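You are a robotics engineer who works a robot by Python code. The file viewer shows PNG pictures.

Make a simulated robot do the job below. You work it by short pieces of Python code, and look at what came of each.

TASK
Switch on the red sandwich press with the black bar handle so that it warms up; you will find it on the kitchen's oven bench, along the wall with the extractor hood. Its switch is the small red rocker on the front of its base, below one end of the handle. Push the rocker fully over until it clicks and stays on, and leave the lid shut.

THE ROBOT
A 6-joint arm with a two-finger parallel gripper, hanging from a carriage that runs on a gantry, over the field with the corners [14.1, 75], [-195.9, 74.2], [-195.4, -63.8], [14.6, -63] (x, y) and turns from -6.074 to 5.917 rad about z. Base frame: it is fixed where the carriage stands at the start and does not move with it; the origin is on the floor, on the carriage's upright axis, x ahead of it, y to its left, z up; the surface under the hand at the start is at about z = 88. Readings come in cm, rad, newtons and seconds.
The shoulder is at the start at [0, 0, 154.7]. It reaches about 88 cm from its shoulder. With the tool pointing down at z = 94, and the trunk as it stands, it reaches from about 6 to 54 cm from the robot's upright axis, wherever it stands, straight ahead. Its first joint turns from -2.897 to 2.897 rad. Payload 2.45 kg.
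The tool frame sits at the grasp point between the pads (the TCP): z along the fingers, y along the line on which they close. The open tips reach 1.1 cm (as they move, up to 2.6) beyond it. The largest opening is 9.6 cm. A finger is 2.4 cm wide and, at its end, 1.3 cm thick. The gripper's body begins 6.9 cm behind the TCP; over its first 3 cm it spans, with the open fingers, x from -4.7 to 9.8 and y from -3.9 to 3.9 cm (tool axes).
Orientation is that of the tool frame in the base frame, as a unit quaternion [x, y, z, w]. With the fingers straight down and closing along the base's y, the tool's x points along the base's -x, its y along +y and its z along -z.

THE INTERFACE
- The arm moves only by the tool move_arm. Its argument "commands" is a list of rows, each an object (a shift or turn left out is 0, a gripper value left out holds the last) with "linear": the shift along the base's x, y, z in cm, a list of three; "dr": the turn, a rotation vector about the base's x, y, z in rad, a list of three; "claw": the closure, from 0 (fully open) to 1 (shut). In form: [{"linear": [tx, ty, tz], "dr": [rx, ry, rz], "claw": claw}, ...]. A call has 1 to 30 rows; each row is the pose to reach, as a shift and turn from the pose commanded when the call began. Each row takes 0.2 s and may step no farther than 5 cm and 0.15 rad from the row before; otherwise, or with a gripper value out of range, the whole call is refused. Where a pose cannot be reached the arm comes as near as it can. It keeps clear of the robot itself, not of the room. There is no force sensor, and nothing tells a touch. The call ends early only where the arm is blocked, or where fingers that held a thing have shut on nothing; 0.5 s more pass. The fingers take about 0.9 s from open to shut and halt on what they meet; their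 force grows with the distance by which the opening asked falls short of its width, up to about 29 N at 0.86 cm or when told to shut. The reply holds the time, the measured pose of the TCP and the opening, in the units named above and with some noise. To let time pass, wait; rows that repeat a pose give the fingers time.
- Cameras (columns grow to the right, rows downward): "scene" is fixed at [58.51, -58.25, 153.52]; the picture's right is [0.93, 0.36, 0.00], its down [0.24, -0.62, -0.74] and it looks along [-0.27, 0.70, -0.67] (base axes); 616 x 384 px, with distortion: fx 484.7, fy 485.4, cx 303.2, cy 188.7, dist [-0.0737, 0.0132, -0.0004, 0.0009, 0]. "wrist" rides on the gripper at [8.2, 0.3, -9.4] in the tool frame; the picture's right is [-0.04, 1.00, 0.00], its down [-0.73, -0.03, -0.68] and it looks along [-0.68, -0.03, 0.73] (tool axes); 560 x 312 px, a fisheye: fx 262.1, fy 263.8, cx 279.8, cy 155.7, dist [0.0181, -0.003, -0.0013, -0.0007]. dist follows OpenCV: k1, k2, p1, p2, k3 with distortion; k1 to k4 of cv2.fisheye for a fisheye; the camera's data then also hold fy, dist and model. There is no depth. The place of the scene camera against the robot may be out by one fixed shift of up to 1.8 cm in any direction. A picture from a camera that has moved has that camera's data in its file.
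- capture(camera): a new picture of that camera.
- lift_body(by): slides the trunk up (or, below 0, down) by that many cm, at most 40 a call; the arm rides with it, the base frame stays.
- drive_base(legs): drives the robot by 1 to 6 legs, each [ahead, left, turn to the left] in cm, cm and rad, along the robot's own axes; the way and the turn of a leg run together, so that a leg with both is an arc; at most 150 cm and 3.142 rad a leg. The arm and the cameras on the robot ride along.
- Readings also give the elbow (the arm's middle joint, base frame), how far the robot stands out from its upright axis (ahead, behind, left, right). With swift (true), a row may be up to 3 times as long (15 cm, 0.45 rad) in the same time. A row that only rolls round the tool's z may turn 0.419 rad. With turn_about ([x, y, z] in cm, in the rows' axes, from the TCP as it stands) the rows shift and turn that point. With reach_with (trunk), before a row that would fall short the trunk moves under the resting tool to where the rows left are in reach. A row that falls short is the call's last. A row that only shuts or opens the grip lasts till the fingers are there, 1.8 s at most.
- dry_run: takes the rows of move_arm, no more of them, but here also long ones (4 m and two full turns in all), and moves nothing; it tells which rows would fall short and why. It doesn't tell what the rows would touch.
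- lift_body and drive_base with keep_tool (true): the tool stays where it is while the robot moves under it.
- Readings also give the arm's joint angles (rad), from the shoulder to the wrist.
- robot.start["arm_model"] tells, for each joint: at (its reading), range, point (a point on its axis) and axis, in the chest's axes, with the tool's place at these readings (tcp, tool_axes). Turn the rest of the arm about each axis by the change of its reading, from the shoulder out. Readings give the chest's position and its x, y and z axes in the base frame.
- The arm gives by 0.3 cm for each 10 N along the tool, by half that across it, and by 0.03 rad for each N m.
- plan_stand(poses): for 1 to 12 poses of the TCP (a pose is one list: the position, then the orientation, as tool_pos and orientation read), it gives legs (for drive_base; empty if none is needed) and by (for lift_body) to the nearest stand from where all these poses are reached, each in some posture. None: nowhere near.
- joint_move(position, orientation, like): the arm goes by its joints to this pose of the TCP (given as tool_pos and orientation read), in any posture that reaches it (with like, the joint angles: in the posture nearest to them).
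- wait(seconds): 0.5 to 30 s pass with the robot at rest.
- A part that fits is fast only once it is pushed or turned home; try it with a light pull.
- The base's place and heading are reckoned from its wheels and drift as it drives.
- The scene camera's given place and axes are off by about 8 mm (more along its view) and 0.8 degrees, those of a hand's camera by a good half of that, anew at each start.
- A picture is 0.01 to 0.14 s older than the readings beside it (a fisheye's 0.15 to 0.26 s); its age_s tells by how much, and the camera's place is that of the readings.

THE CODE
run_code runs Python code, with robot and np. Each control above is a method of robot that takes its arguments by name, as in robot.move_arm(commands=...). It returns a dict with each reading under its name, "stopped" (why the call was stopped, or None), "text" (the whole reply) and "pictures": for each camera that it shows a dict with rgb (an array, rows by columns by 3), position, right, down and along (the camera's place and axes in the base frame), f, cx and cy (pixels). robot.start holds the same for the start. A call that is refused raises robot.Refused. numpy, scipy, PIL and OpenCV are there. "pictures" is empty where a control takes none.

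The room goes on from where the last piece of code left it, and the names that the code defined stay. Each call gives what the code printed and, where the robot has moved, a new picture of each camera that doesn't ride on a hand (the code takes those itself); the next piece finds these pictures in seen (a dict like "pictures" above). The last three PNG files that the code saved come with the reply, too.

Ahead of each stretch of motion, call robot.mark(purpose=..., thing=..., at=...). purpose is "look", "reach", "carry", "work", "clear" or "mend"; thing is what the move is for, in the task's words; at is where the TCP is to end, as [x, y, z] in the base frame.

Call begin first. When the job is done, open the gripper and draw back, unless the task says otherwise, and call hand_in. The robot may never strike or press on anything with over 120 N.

Request:
begin()

```text
The code runs in /workdir/runs/start0.
time_s: 0.0
tool_pos: [34.18, -29.9, 108.14]
orientation: [0.0, 1.0, 0.0, 0.001]
grip_width: 9.59
joint angles: [0.719, 0.356, 0.0, 1.583, 0.0, -1.939, -0.719]
elbow: [11.96, -10.5, 122.84]
trunk travel left (down, up): [-50.0, 10.2]
robot x, y, heading: [0.3, -0.08, 0.001]
stands out: [39.5, 9.7, 9.9, 36.9]
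chest position: [0.02, -0.01, 154.7]
chest axes: [[1.0, 0.0, 0.0], [0.0, 1.0, 0.0], [0.0, 0.0, 1.0]]
at 0 s; pictures: scene
```

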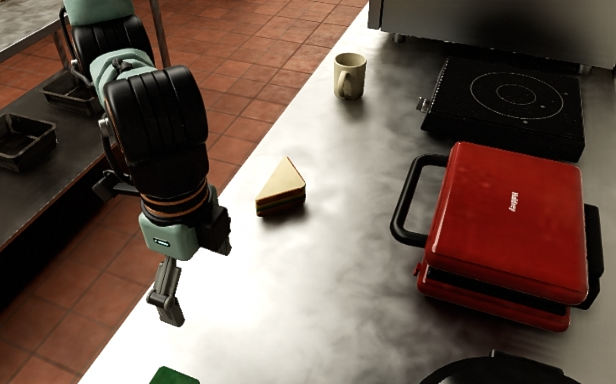

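```python
from PIL import Image
import cv2
print(robot.start.keys())
print(robot.start['arm_model'])
s=robot.capture(camera='scene'); w=robot.capture(camera='wrist')
S=s['pictures']['scene']; W=w['pictures']['wrist']
for P in (S,W): print({k:v for k,v in P.items() if k!='rgb'})
Image.fromarray(S['rgb']).resize((1848,1152),Image.LANCZOS).save('s.png')
Image.fromarray(W['rgb']).resize((1680,936),Image.LANCZOS).save('w.png')
Image.fromarray(S['rgb'][200:330,370:500]).resize((1040,1040),Image.BICUBIC).save('c.png')
```

```text
dict_keys(['stopped', 'text', 'time_s', 'tool_pos', 'orientation', 'grip_width', 'joint angles', 'elbow', 'trunk travel left (down, up)', 'robot x, y, heading', 'stands out', 'chest position', 'chest axes', 'pictures', 'arm_model'])
{'at': [0.71908, 0.35675, 0.0, 1.58266, -0.00017, -1.93941, -0.71908], 'range': [[-2.86234, 2.86234], [-1.15192, 2.16421], [0.0, 0.0], [0.03491, 2.56563], [-2.86234, 2.86234], [-2.00713, 0.95993], [-3.00197, 3.00197]], 'point': [[0.0, 0.0, 10.09], [0.0, 0.0, 0.0], [2.79, -2.44, -9.95], [11.87, -10.4, -31.89], [19.69, -17.24, -31.79], [34.2, -29.94, -24.34], [34.2, -29.94, -31.34]], 'axis': [[0.0, 0.0, -1.0], [-0.6587, -0.7524, 0.0], [0.0, 0.0, 0.0], [-0.6587, -0.7524, 0.0], [0.7018, -0.6145, 0.3604], [-0.6588, -0.7524, 0.0001], [0.0, -0.0001, -1.0]], 'slides': [False, False, False, False, False, False, False], 'tcp': [34.2, -29.94, -46.5], 'tool_axes': [[-1.0, 0.0001, 0.0], [0.0001, 1.0, -0.0001], [0.0, -0.0001, -1.0]]}
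{'position': array([ 58.51, -58.25, 153.52]), 'right': array([0.9342, 0.3568, 0.    ]), 'down': array([ 0.2381, -0.6233, -0.7449]), 'along': array([-0.2658,  0.6958, -0.6672]), 'f': 484.7, 'cx': 303.2, 'cy': 188.7, 'fy': 485.4, 'dist': array([-0.0737,  0.0132, -0.0004,  0.0009,  0.    ]), 'model': 'radial', 'age_s': 0.072}
{'position': array([ 26.  , -29.58, 117.39]), 'right': array([ 4.030e-02,  9.992e-01, -4.000e-04]), 'down': array([ 0.7342, -0.0293,  0.6783]), 'along': array([ 0.6777, -0.0276, -0.7348]), 'f': 262.1, 'cx': 279.8, 'cy': 155.7, 'fy': 263.8, 'dist': array([ 0.0181, -0.003 , -0.0013, -0.0007]), 'model': 'fisheye', 'age_s': 0.192}
at 0 s; pictures: s.png, w.png, c.png
```

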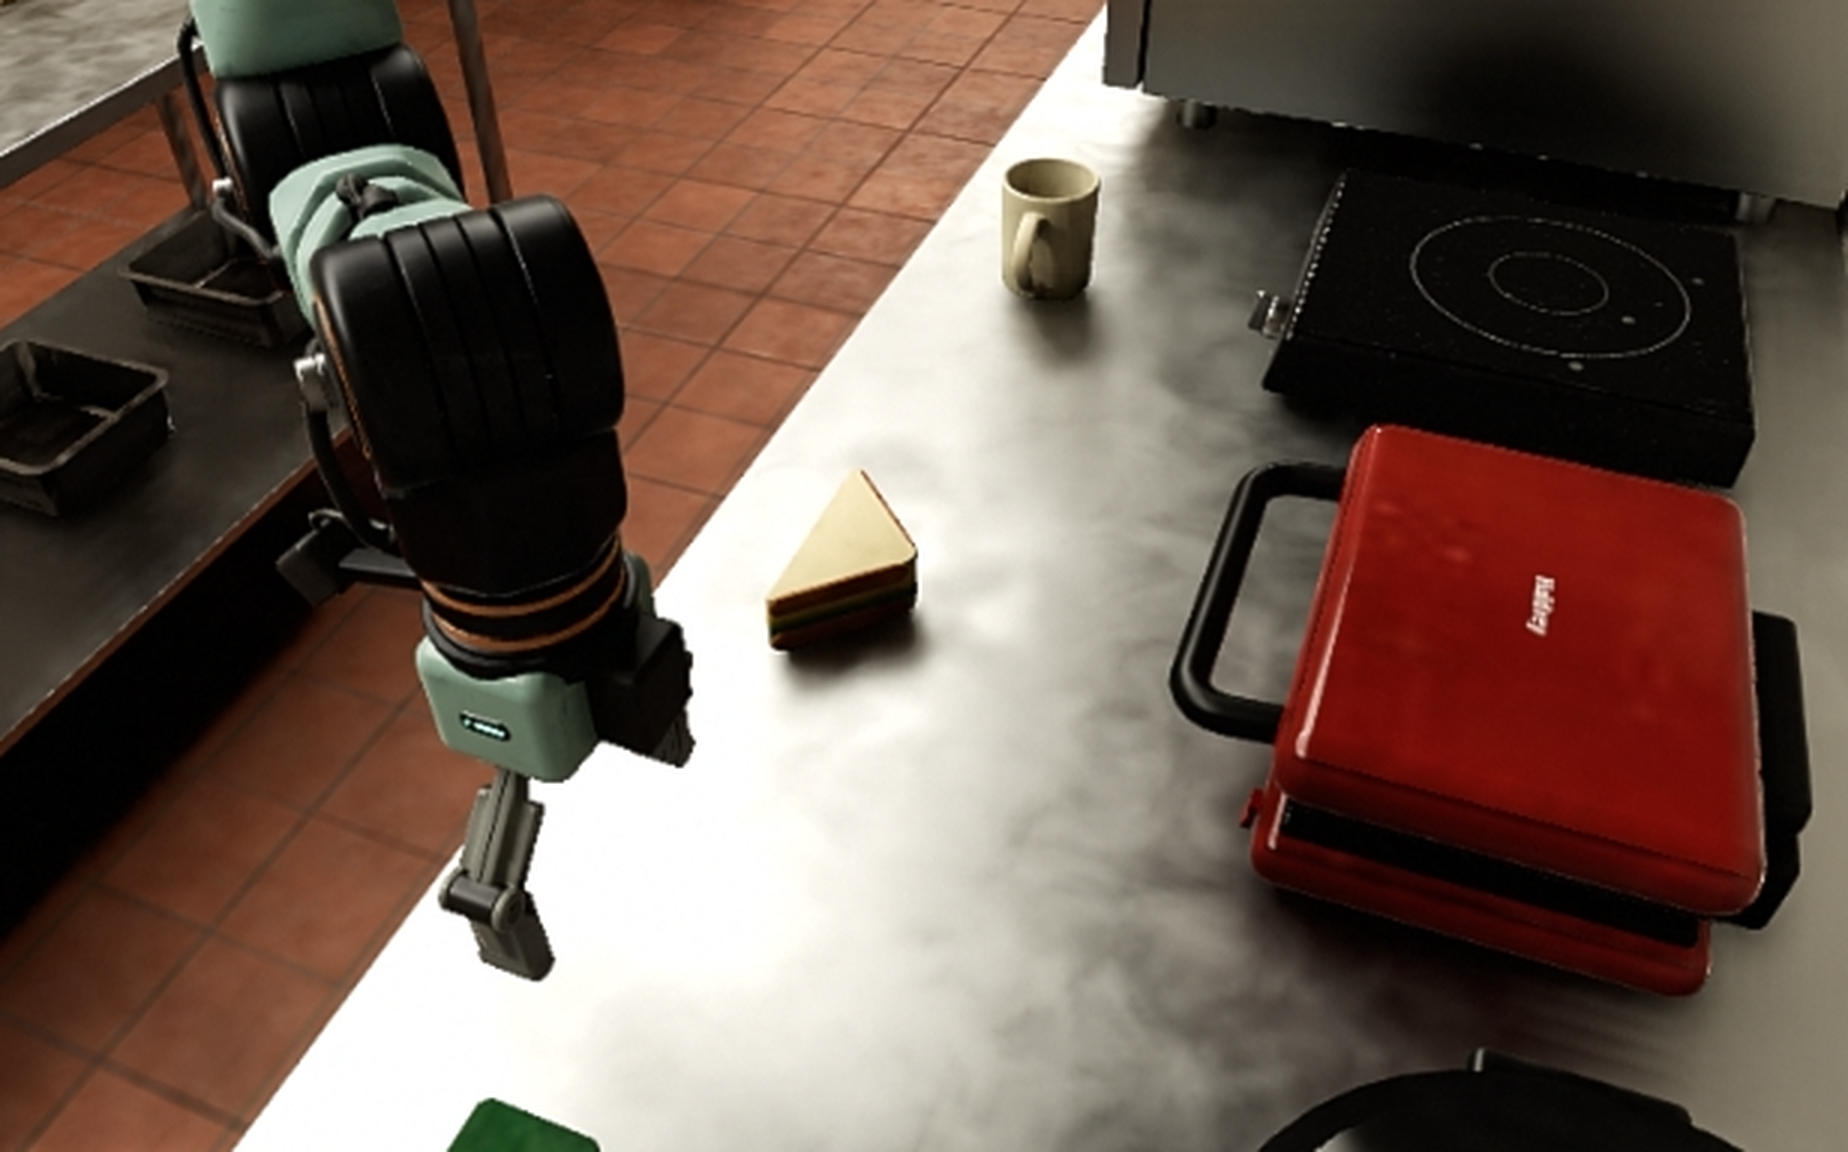

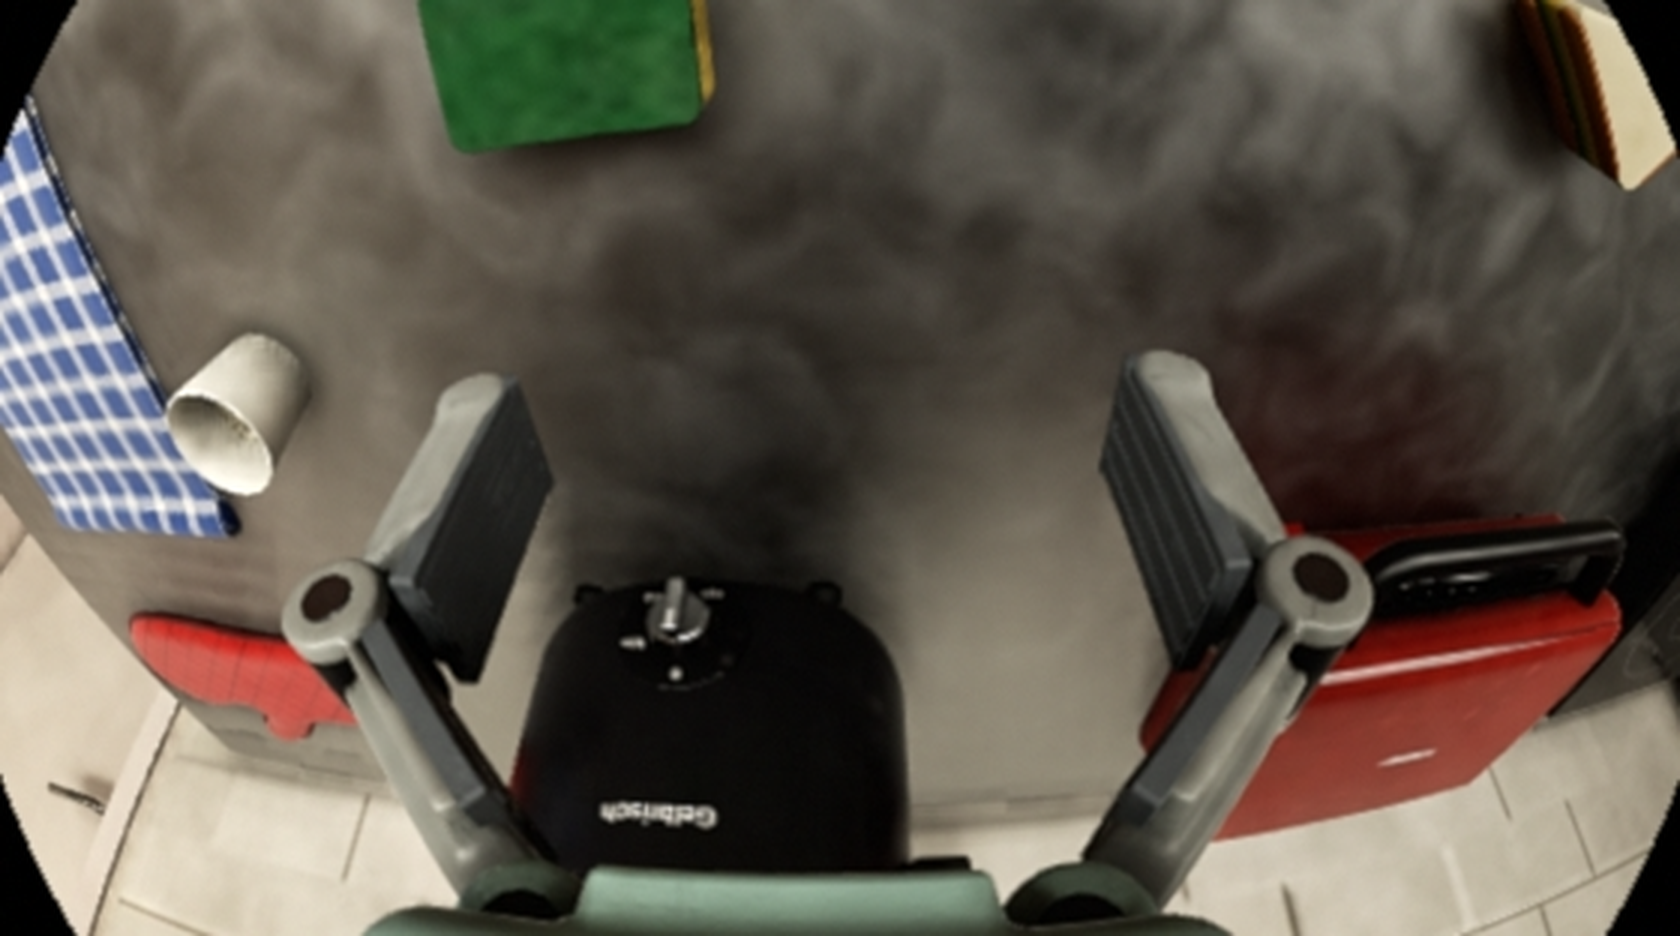

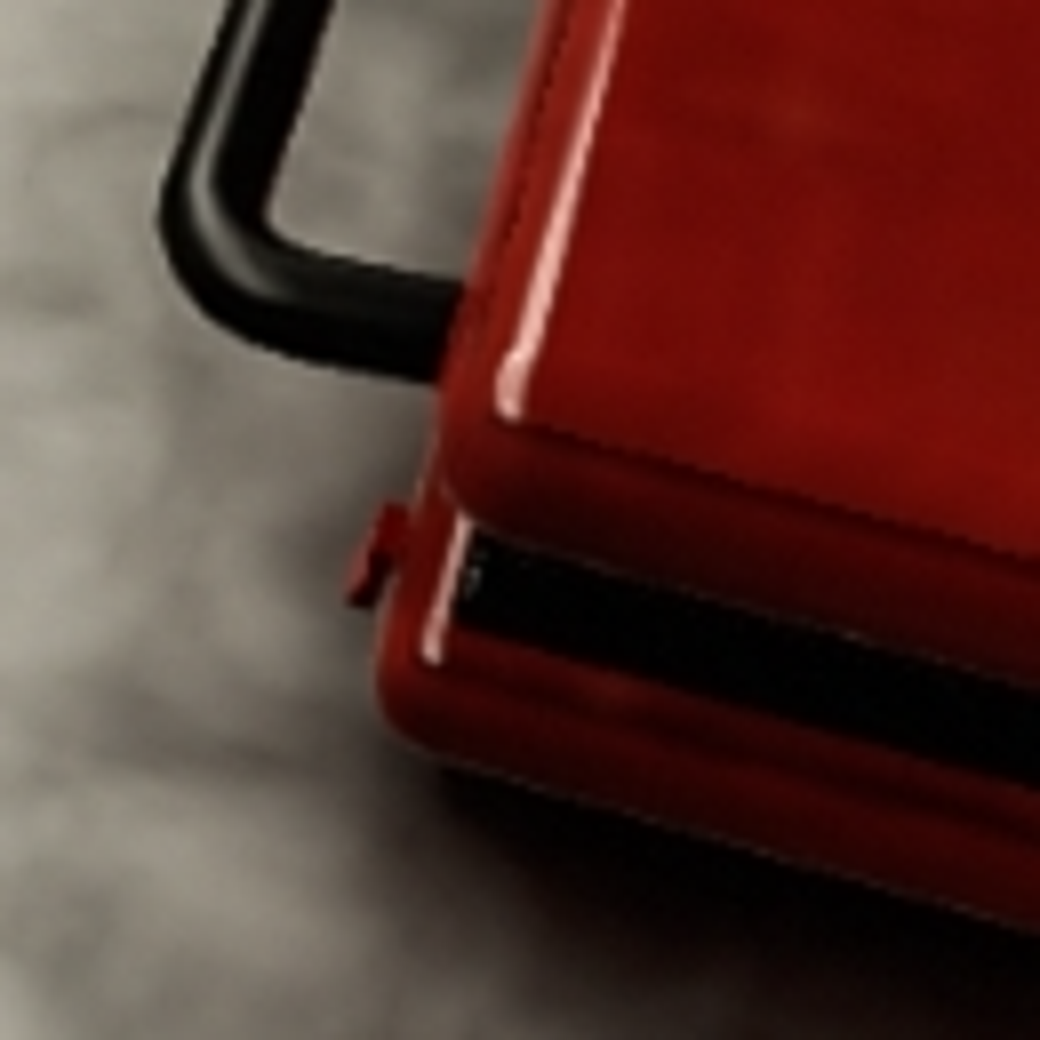

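```python
from scipy.spatial.transform import Rotation as R
def ray(P,u,v):
    K=np.array([[P['f'],0,P['cx']],[0,P['fy'],P['cy']],[0,0,1]])
    pt=np.array([[[u,v]]],float)
    if P['model']=='fisheye': x,y=cv2.fisheye.undistortPoints(pt,K,np.array(P['dist'],float))[0,0]
    else: x,y=cv2.undistortPoints(pt,K,np.array(P['dist'],float))[0,0]
    d=x*P['right']+y*P['down']+P['along']
    return P['position'],d/np.linalg.norm(d)
def proj(P,X):
    X=np.atleast_2d(np.array(X,float))-P['position']
    c=np.stack([X@P['right'],X@P['down'],X@P['along']],1)
    K=np.array([[P['f'],0,P['cx']],[0,P['fy'],P['cy']],[0,0,1]])
    if P['model']=='fisheye': return cv2.fisheye.projectPoints(c[None],np.zeros(3),np.zeros(3),K,np.array(P['dist'],float))[0][0]
    return cv2.projectPoints(c,np.zeros(3),np.zeros(3),K,np.array(P['dist'],float))[0][:,0]
def onz(P,u,v,z):
    o,d=ray(P,u,v); return o+d*(z-o[2])/d[2]
def tri(*obs):
    A=np.zeros((3,3));b=np.zeros(3);rs=[ray(*o) for o in obs]
    for o,d in rs:
        M=np.eye(3)-np.outer(d,d);A+=M;b+=M@o
    X=np.linalg.solve(A,b)
    return X.round(2),[round(float(np.linalg.norm(np.cross(X-o,d))),2) for o,d in rs]
def crop(P,x0,y0,x1,y1,k,name,g=1.0):
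    a=P['rgb'][y0:y1,x0:x1].astype(float)/255
    Image.fromarray((a**g*255).astype(np.uint8)).resize(((x1-x0)*k,(y1-y0)*k),Image.BICUBIC).save(name)
def avg(cam,n=6):
    ps=[robot.capture(camera=cam)['pictures'][cam] for _ in range(n)]
    P=dict(ps[-1]); P['rgb']=np.mean([p['rgb'] for p in ps],0)
    for k in ('position','right','down','along'): P[k]=np.mean([p[k] for p in ps],0)
    return P
S0=avg('scene');W0=avg('wrist')
print('rocker',tri((S,416,271),(W,431,175.5)))
print('logo',tri((S,513,201),(W,468.5,252)))
print('sandwich corner',tri((S,304.5,184),(W,543,62)))
for n,(u,v,z) in dict(sw1=(257,215,88),sw2=(305,203,88),sw3=(287,157,92),sponge=(163,367,91),base1=(418,290,89.5),base2=(567,331,89.5),lid1=(433,252,99),lid2=(458,143,99),h1=(394,232,97),h2=(417,157,97),edge1=(78,384,88),edge2=(367,3,88),mug=(349,95,88)).items():
    print(n,onz(S,u,v,z).round(1))
crop(S0,400,245,450,300,20,'c.png',0.6)
crop(W0,400,150,560,290,7,'w.png',0.7)
```

```text
rocker (array([57.98, -3.76, 89.11]), [0.06, 0.06])
logo (array([70.23,  7.1 , 99.83]), [0.03, 0.03])
sandwich corner (array([33.36,  8.29, 91.13]), [0.07, 0.07])
sw1 [26.8 -0.1 88. ]
sw2 [34.2  6.3 88. ]
sw3 [27.4 13.8 92. ]
sponge [ 28.6 -34.6  91. ]
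base1 [59.1 -7.7 89.5]
base2 [82.1 -7.5 89.5]
lid1 [59.7 -7.6 99. ]
lid2 [59.6 21.2 99. ]
h1 [53.2 -3.8 97. ]
h2 [52.9 16.8 97. ]
edge1 [ 17.3 -40.3  88. ]
edge2 [ 18.1 111.9  88. ]
mug [30.5 48.3 88. ]
at 0 s; pictures: c.png, w.png
```

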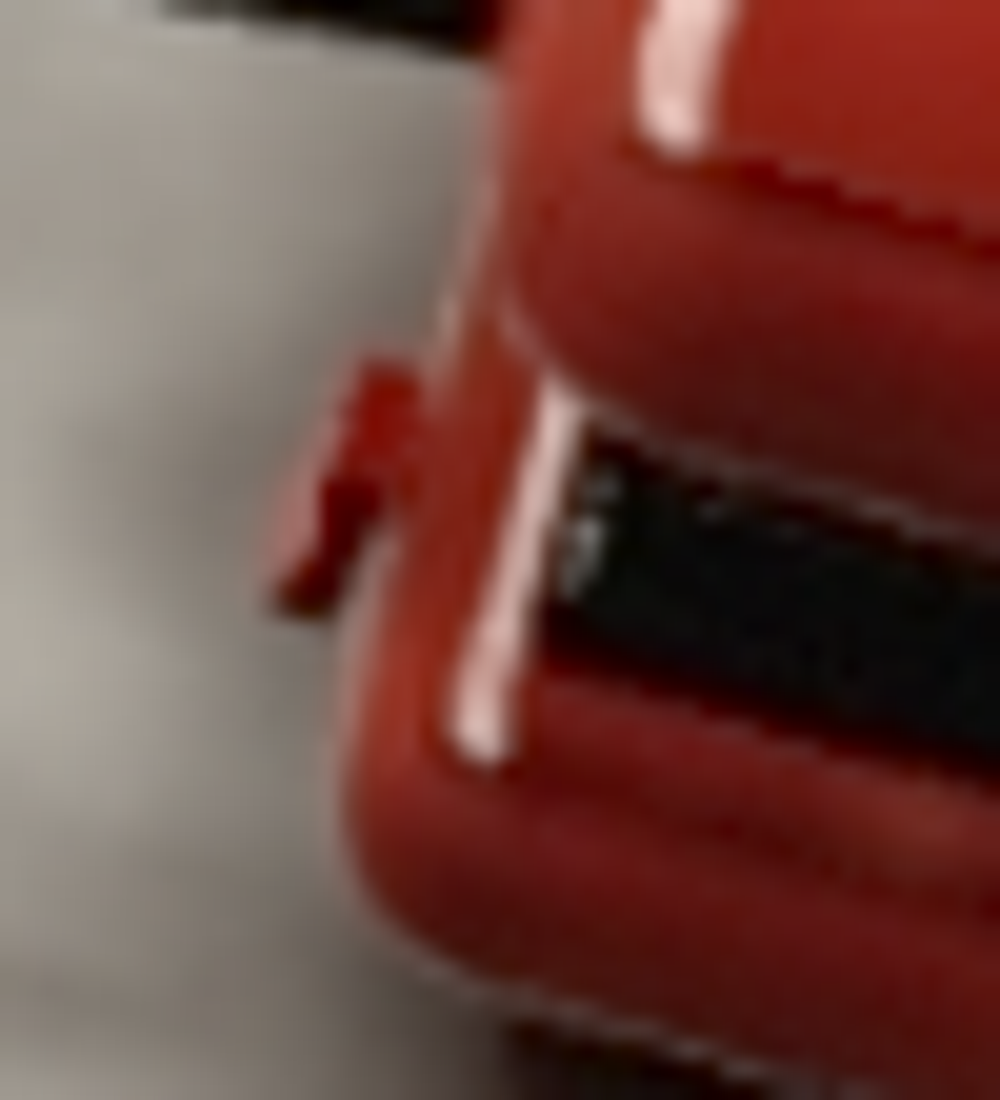

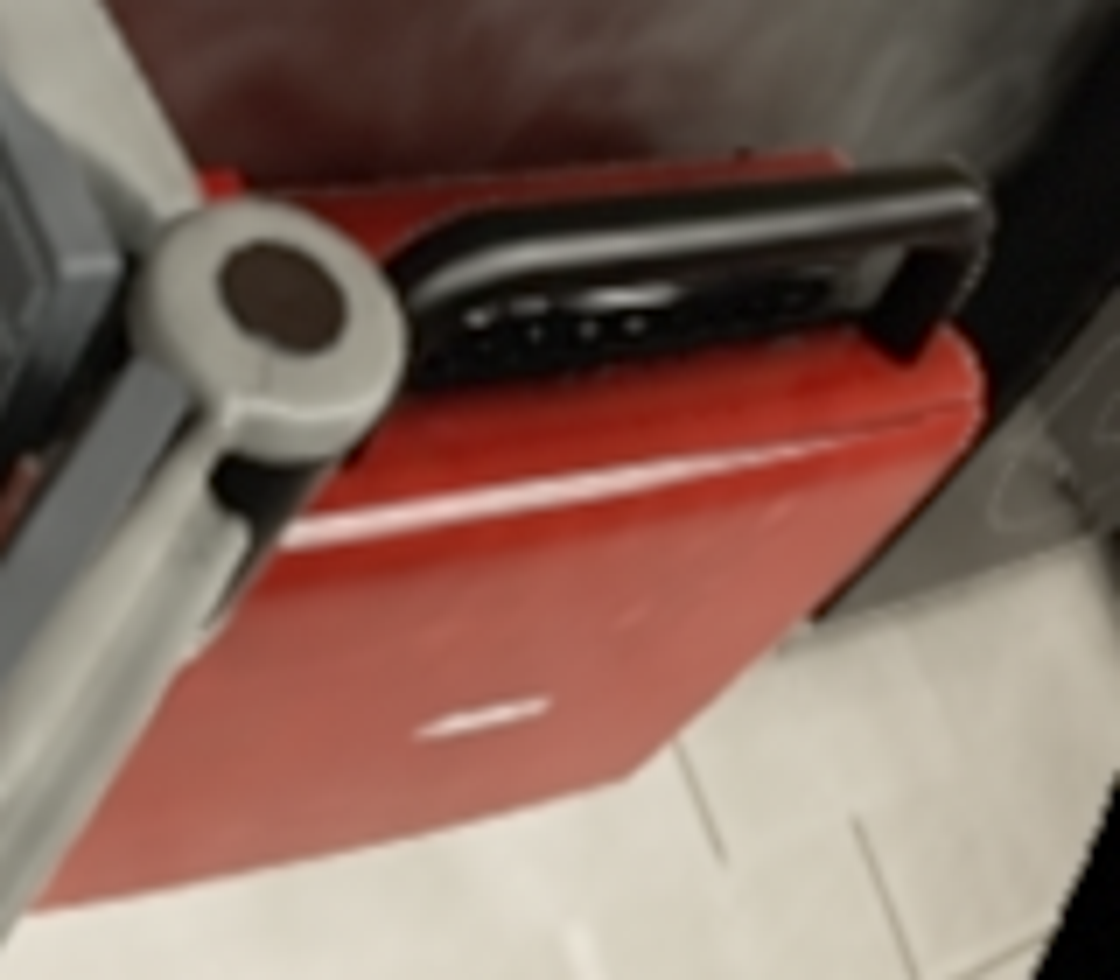

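```python
def ori(th,ps):
    th,ps=np.radians([th,ps])
    z=np.array([np.cos(th)*np.cos(ps),np.cos(th)*np.sin(ps),-np.sin(th)]);x=np.array([np.sin(ps),-np.cos(ps),0])
    return R.from_matrix(np.stack([x,np.cross(z,x),z],1))
cmdP=np.array([34.2,-29.94,108.2]);cmdR=R.from_quat([0,1,0,0])
def ease(n):
    t=np.linspace(0,1,401);v=np.minimum(1,np.minimum(t,1-t)/0.2+0.05);s=np.cumsum(v);s=(s-s[0])/(s[-1]-s[0])
    return np.interp(np.arange(1,n+1)/n,t,s)
def rows_to(P,Rr,n,claw=None):
    d=np.array(P)-cmdP;rv=(Rr*cmdR.inv()).as_rotvec();rows=[]
    for s in ease(n):
        r={'linear':(d*s).tolist(),'dr':(rv*s).tolist()}
        if claw is not None:r['claw']=float(claw[0]+(claw[1]-claw[0])*min(1,s*1.3))
        rows.append(r)
    return rows
rows=rows_to([46,-5,110],ori(25,0),17,(0,1))
print(robot.dry_run(commands=rows)['text'])
print(robot.dry_run(commands=rows+rows_to([56,-4.5,104.5],ori(25,0),1))['text'])
# more geometry
print('sandwich bottom',tri((S,305,202),(W,522,49)))
print('handle far corner',tri((S,421,159),(W,536,179)))
print('lid far front corner',tri((S,459,143),(W,538,208)))
print('lid far back corner',tri((S,579,167),(W,490,261)))
print('sponge',tri((S,199,381),(W,232,39)))
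print('fingertip scene',proj(S,[[34.2,-35.4,107.1]]))
crop(S0,80,150,250,340,6,'c.png',0.6)
```

```text
every row is in reach
every row is in reach
sandwich bottom (array([33.53,  8.15, 86.36]), [0.02, 0.02])
handle far corner (array([53.69, 17.69, 95.93]), [0.1, 0.1])
lid far front corner (array([59.79, 21.85, 98.68]), [0.05, 0.05])
lid far back corner (array([81.4, 22.1, 99.2]), [0.24, 0.24])
sponge (array([ 34.14, -34.67,  90.9 ]), [0.23, 0.23])
fingertip scene [[172.4683733  319.56767144]]
at 0 s; pictures: scene, c.png
```

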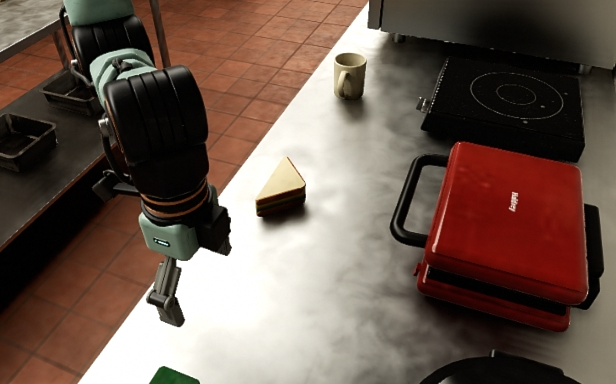

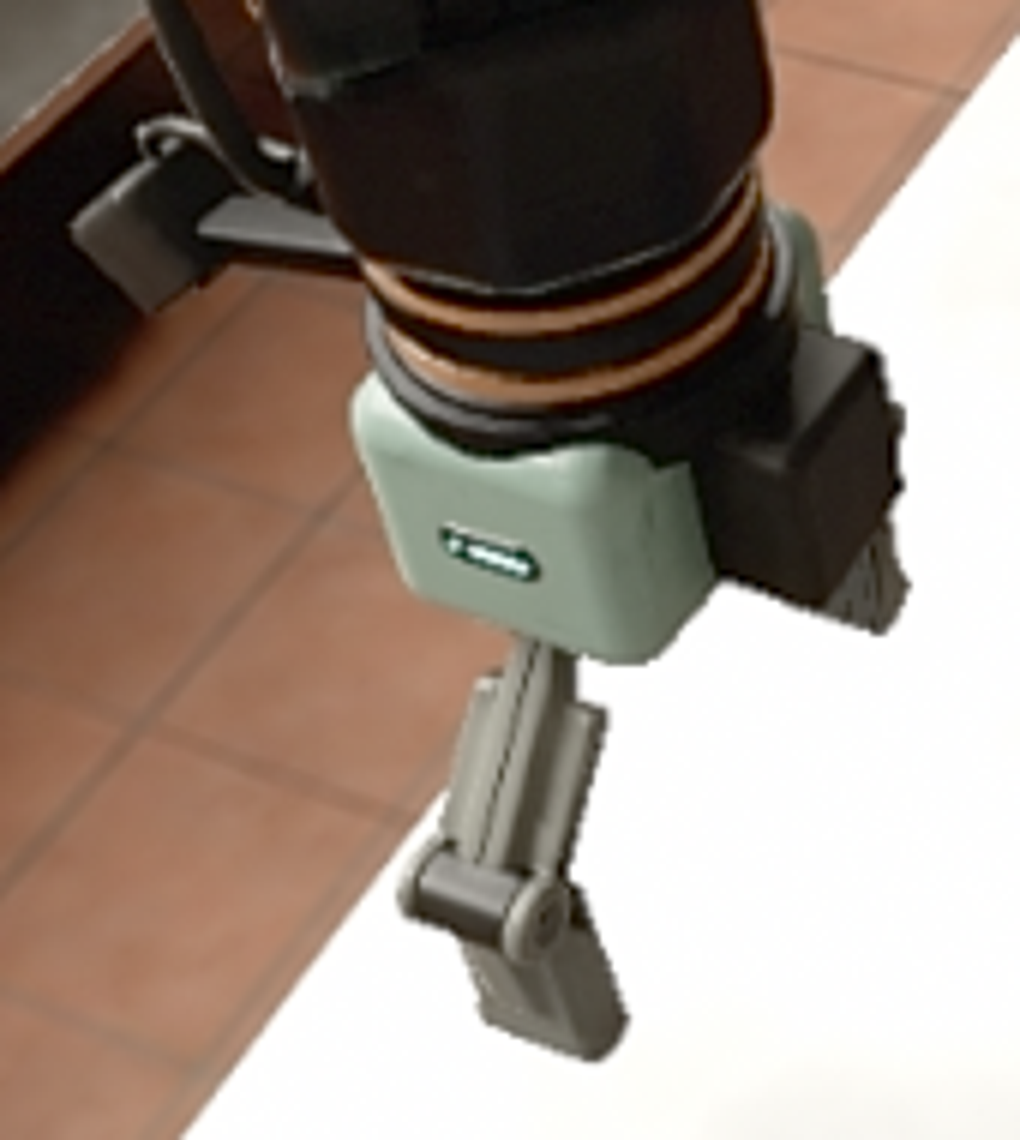

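```python
def go(P,Rr,n,claw=None):
    global cmdP,cmdR
    r=robot.move_arm(commands=rows_to(P,Rr,n,claw)); print(r['text'])
    cmdP=np.array(P,float);cmdR=Rr
    return r
robot.mark(purpose='reach',thing='red rocker of the sandwich press',at=[46,-5,110])
r=go([46,-5,110],ori(25,0),17,(0,1))
W1=avg('wrist');S1=avg('scene')
crop(W1,0,0,560,312,3,'w.png',0.8)
print(proj(W1,[[58,-3.8,89.1]]))
```

```text
time_s: 3.9
tool_pos: [46.01, -5.09, 110.1]
orientation: [-0.597, 0.598, -0.378, 0.379]
grip_width: 0.0
joint angles: [0.192, -0.218, 0.0, 1.915, 0.311, -0.595, -1.911]
elbow: [-3.99, 0.6, 119.19]
joints allow a turn about the tool's z of: [4.887, -1.047]
trunk travel left (down, up): [-50.0, 10.2]
robot x, y, heading: [0.3, -0.08, 0.001]
stands out: [48.9, 10.2, 9.9, 15.9]
chest position: [0.03, -0.02, 154.7]
chest axes: [[1.0, 0.0, 0.0001], [0.0, 1.0, -0.0001], [-0.0001, 0.0001, 1.0]]
[[397.11416863  43.26777029]]
at 4 s; pictures: scene, w.png
```

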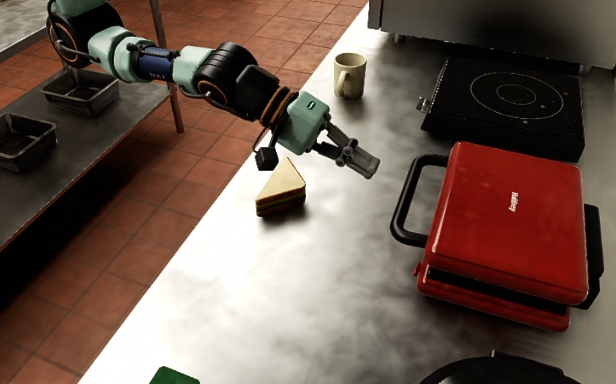

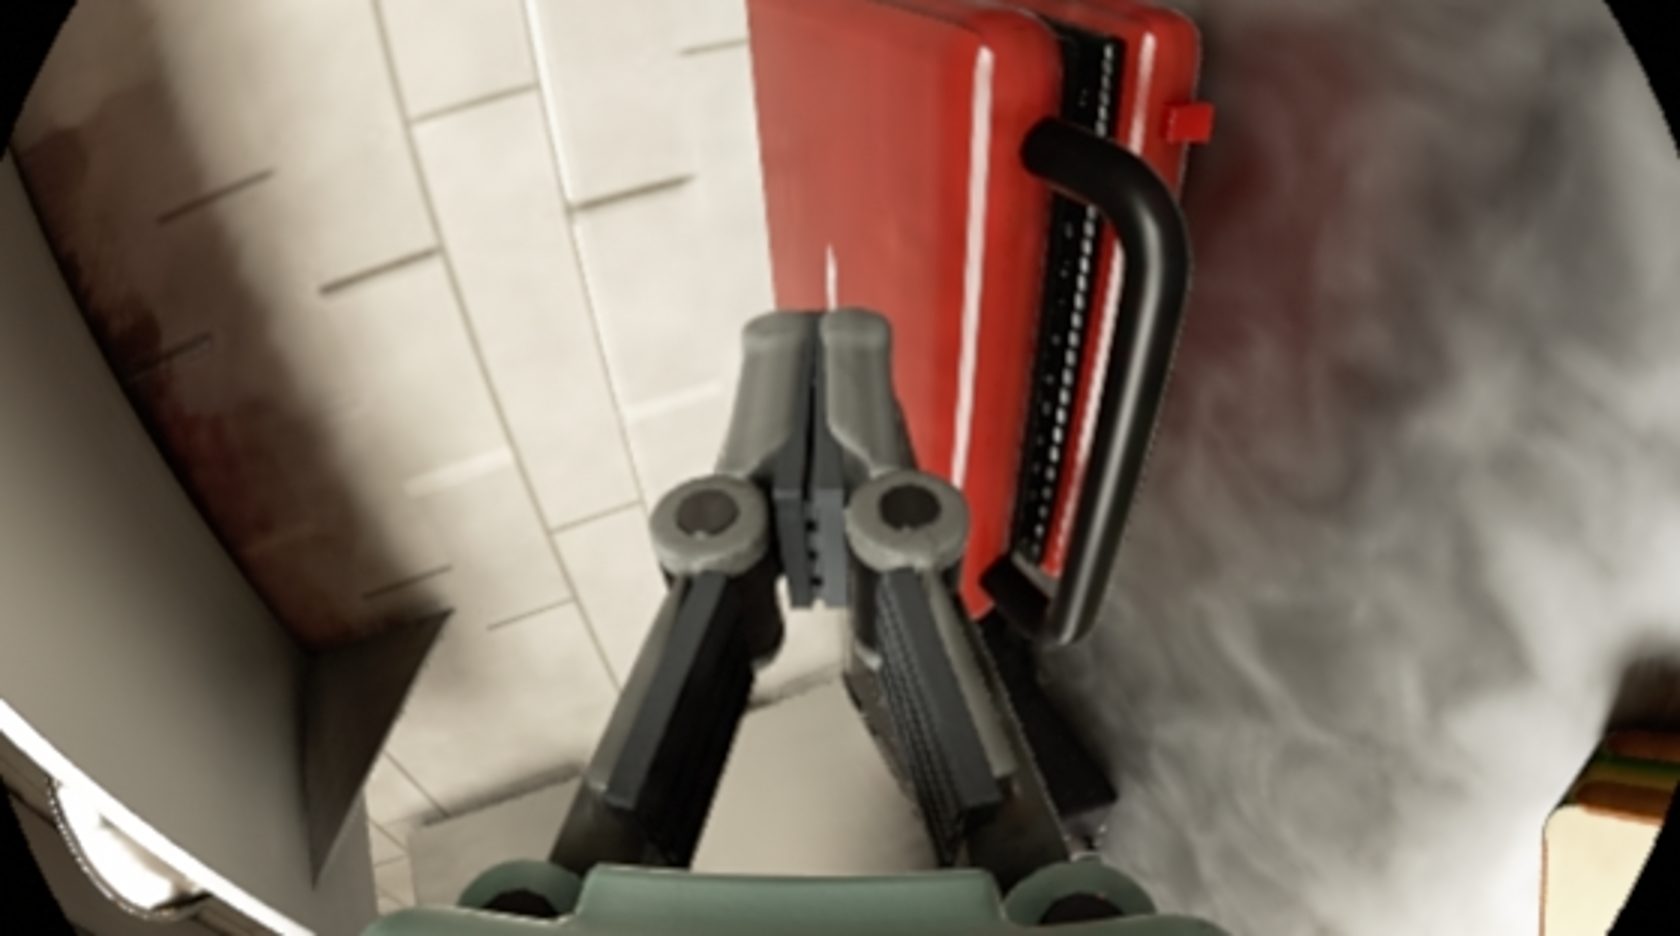

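```python
robot.mark(purpose='reach',thing='red rocker of the sandwich press',at=[46,-5,95])
r=robot.lift_body(by=-15);print(r['text'])
cmdP=cmdP+[0,0,-15]
W2=avg('wrist');S2=avg('scene')
crop(W2,0,0,560,312,3,'w.png',0.8)
u,v=proj(W2,[[58,-3.8,89.1]])[0].astype(int);print(u,v)
crop(W1,370,15,420,65,20,'c1.png',0.8)
crop(W2,u-25,v-25,u+25,v+25,20,'c2.png',0.8)
```

```text
time_s: 6.3
tool_pos: [46.0, -5.06, 95.1]
orientation: [-0.596, 0.598, -0.378, 0.379]
grip_width: 0.0
joint angles: [0.19, -0.22, 0.0, 1.916, 0.311, -0.597, -1.909]
elbow: [-3.97, 0.79, 104.4]
trunk travel left (down, up): [-35.0, 25.2]
robot x, y, heading: [0.3, -0.08, 0.001]
stands out: [48.8, 10.3, 9.9, 15.8]
chest position: [-0.01, -0.05, 139.69]
chest axes: [[1.0, 0.0, 0.0], [0.0, 1.0, 0.0], [0.0, 0.0, 1.0]]
284 62
at 6 s; pictures: scene, w.png, c1.png, c2.png
```

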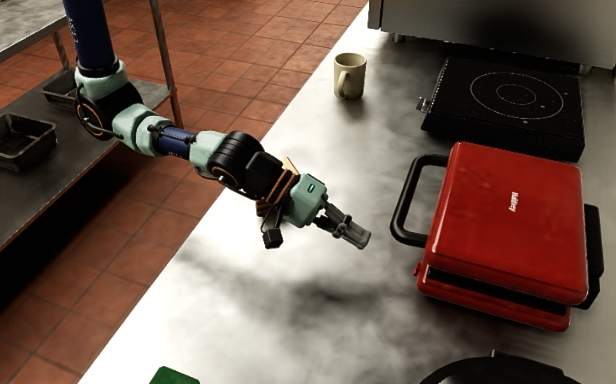

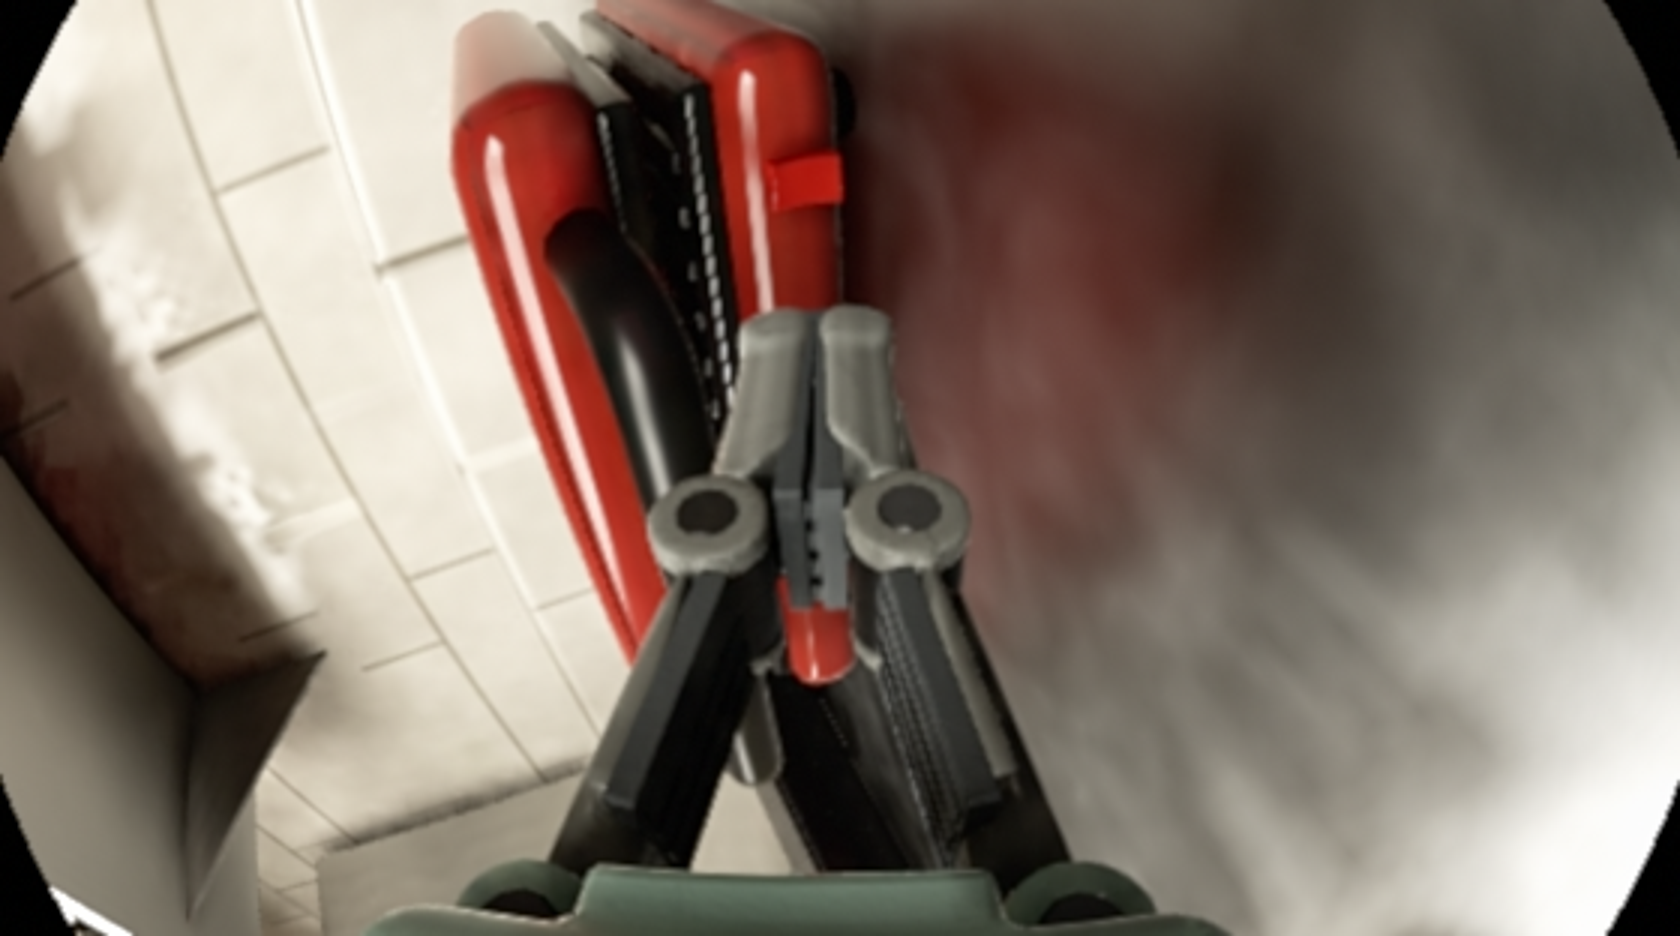

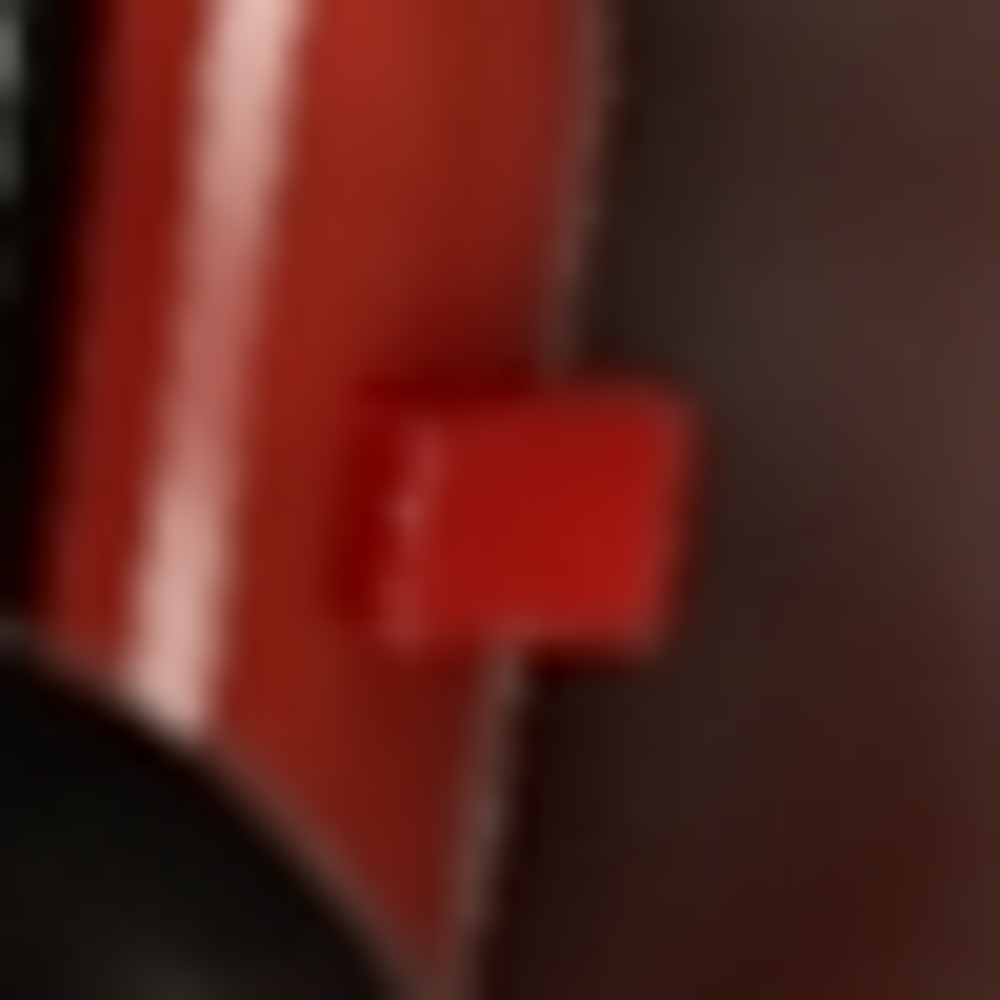

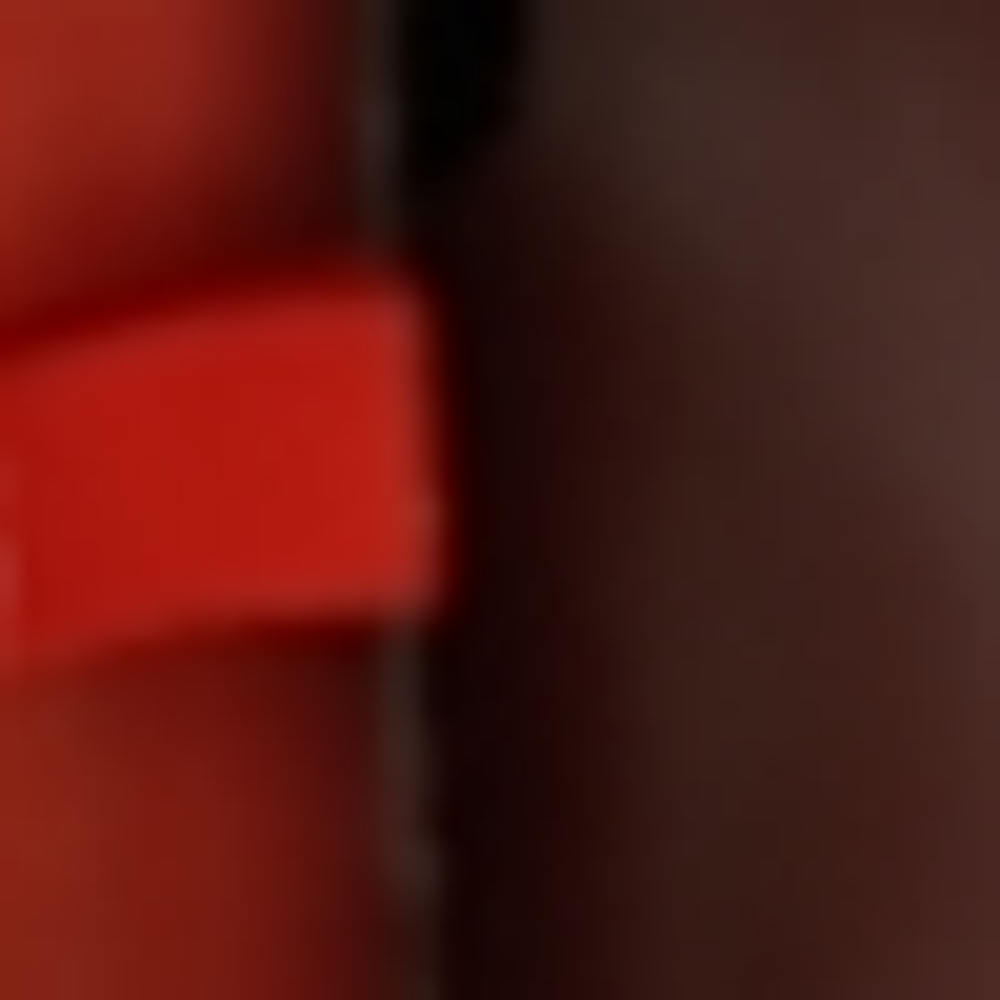

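```python
crop(W2,235,10,305,130,10,'c2.png',0.7)
for n,a,b in [('top-y',(390.75,35.5),(257.5,56)),('top+y',(389.25,47.25),(259,70.3)),('bot-y',(404.5,34.25),(279.75,50.75)),('bot+y',(402.6,47.25),(281,67))]:
    X,e=tri((W1,*a),(W2,*b));print(n,X,e,proj(S2,X))
crop(S2,290,180,390,270,11,'c.png',0.6)
crop(S1,300,110,400,200,11,'c1.png',0.6)
```

```text
top-y [56.51 -5.51 92.15] [0.03, 0.03] [[407.7980881  265.08378048]]
top+y [56.52 -4.19 92.13] [0.07, 0.07] [[409.51539053 259.28074346]]
bot-y [56.12 -5.7  90.35] [0.05, 0.05] [[403.61511793 272.26205514]]
bot+y [56.16 -4.17 90.28] [0.09, 0.09] [[405.7582618  265.78055326]]
at 6 s; pictures: c2.png, c.png, c1.png
```

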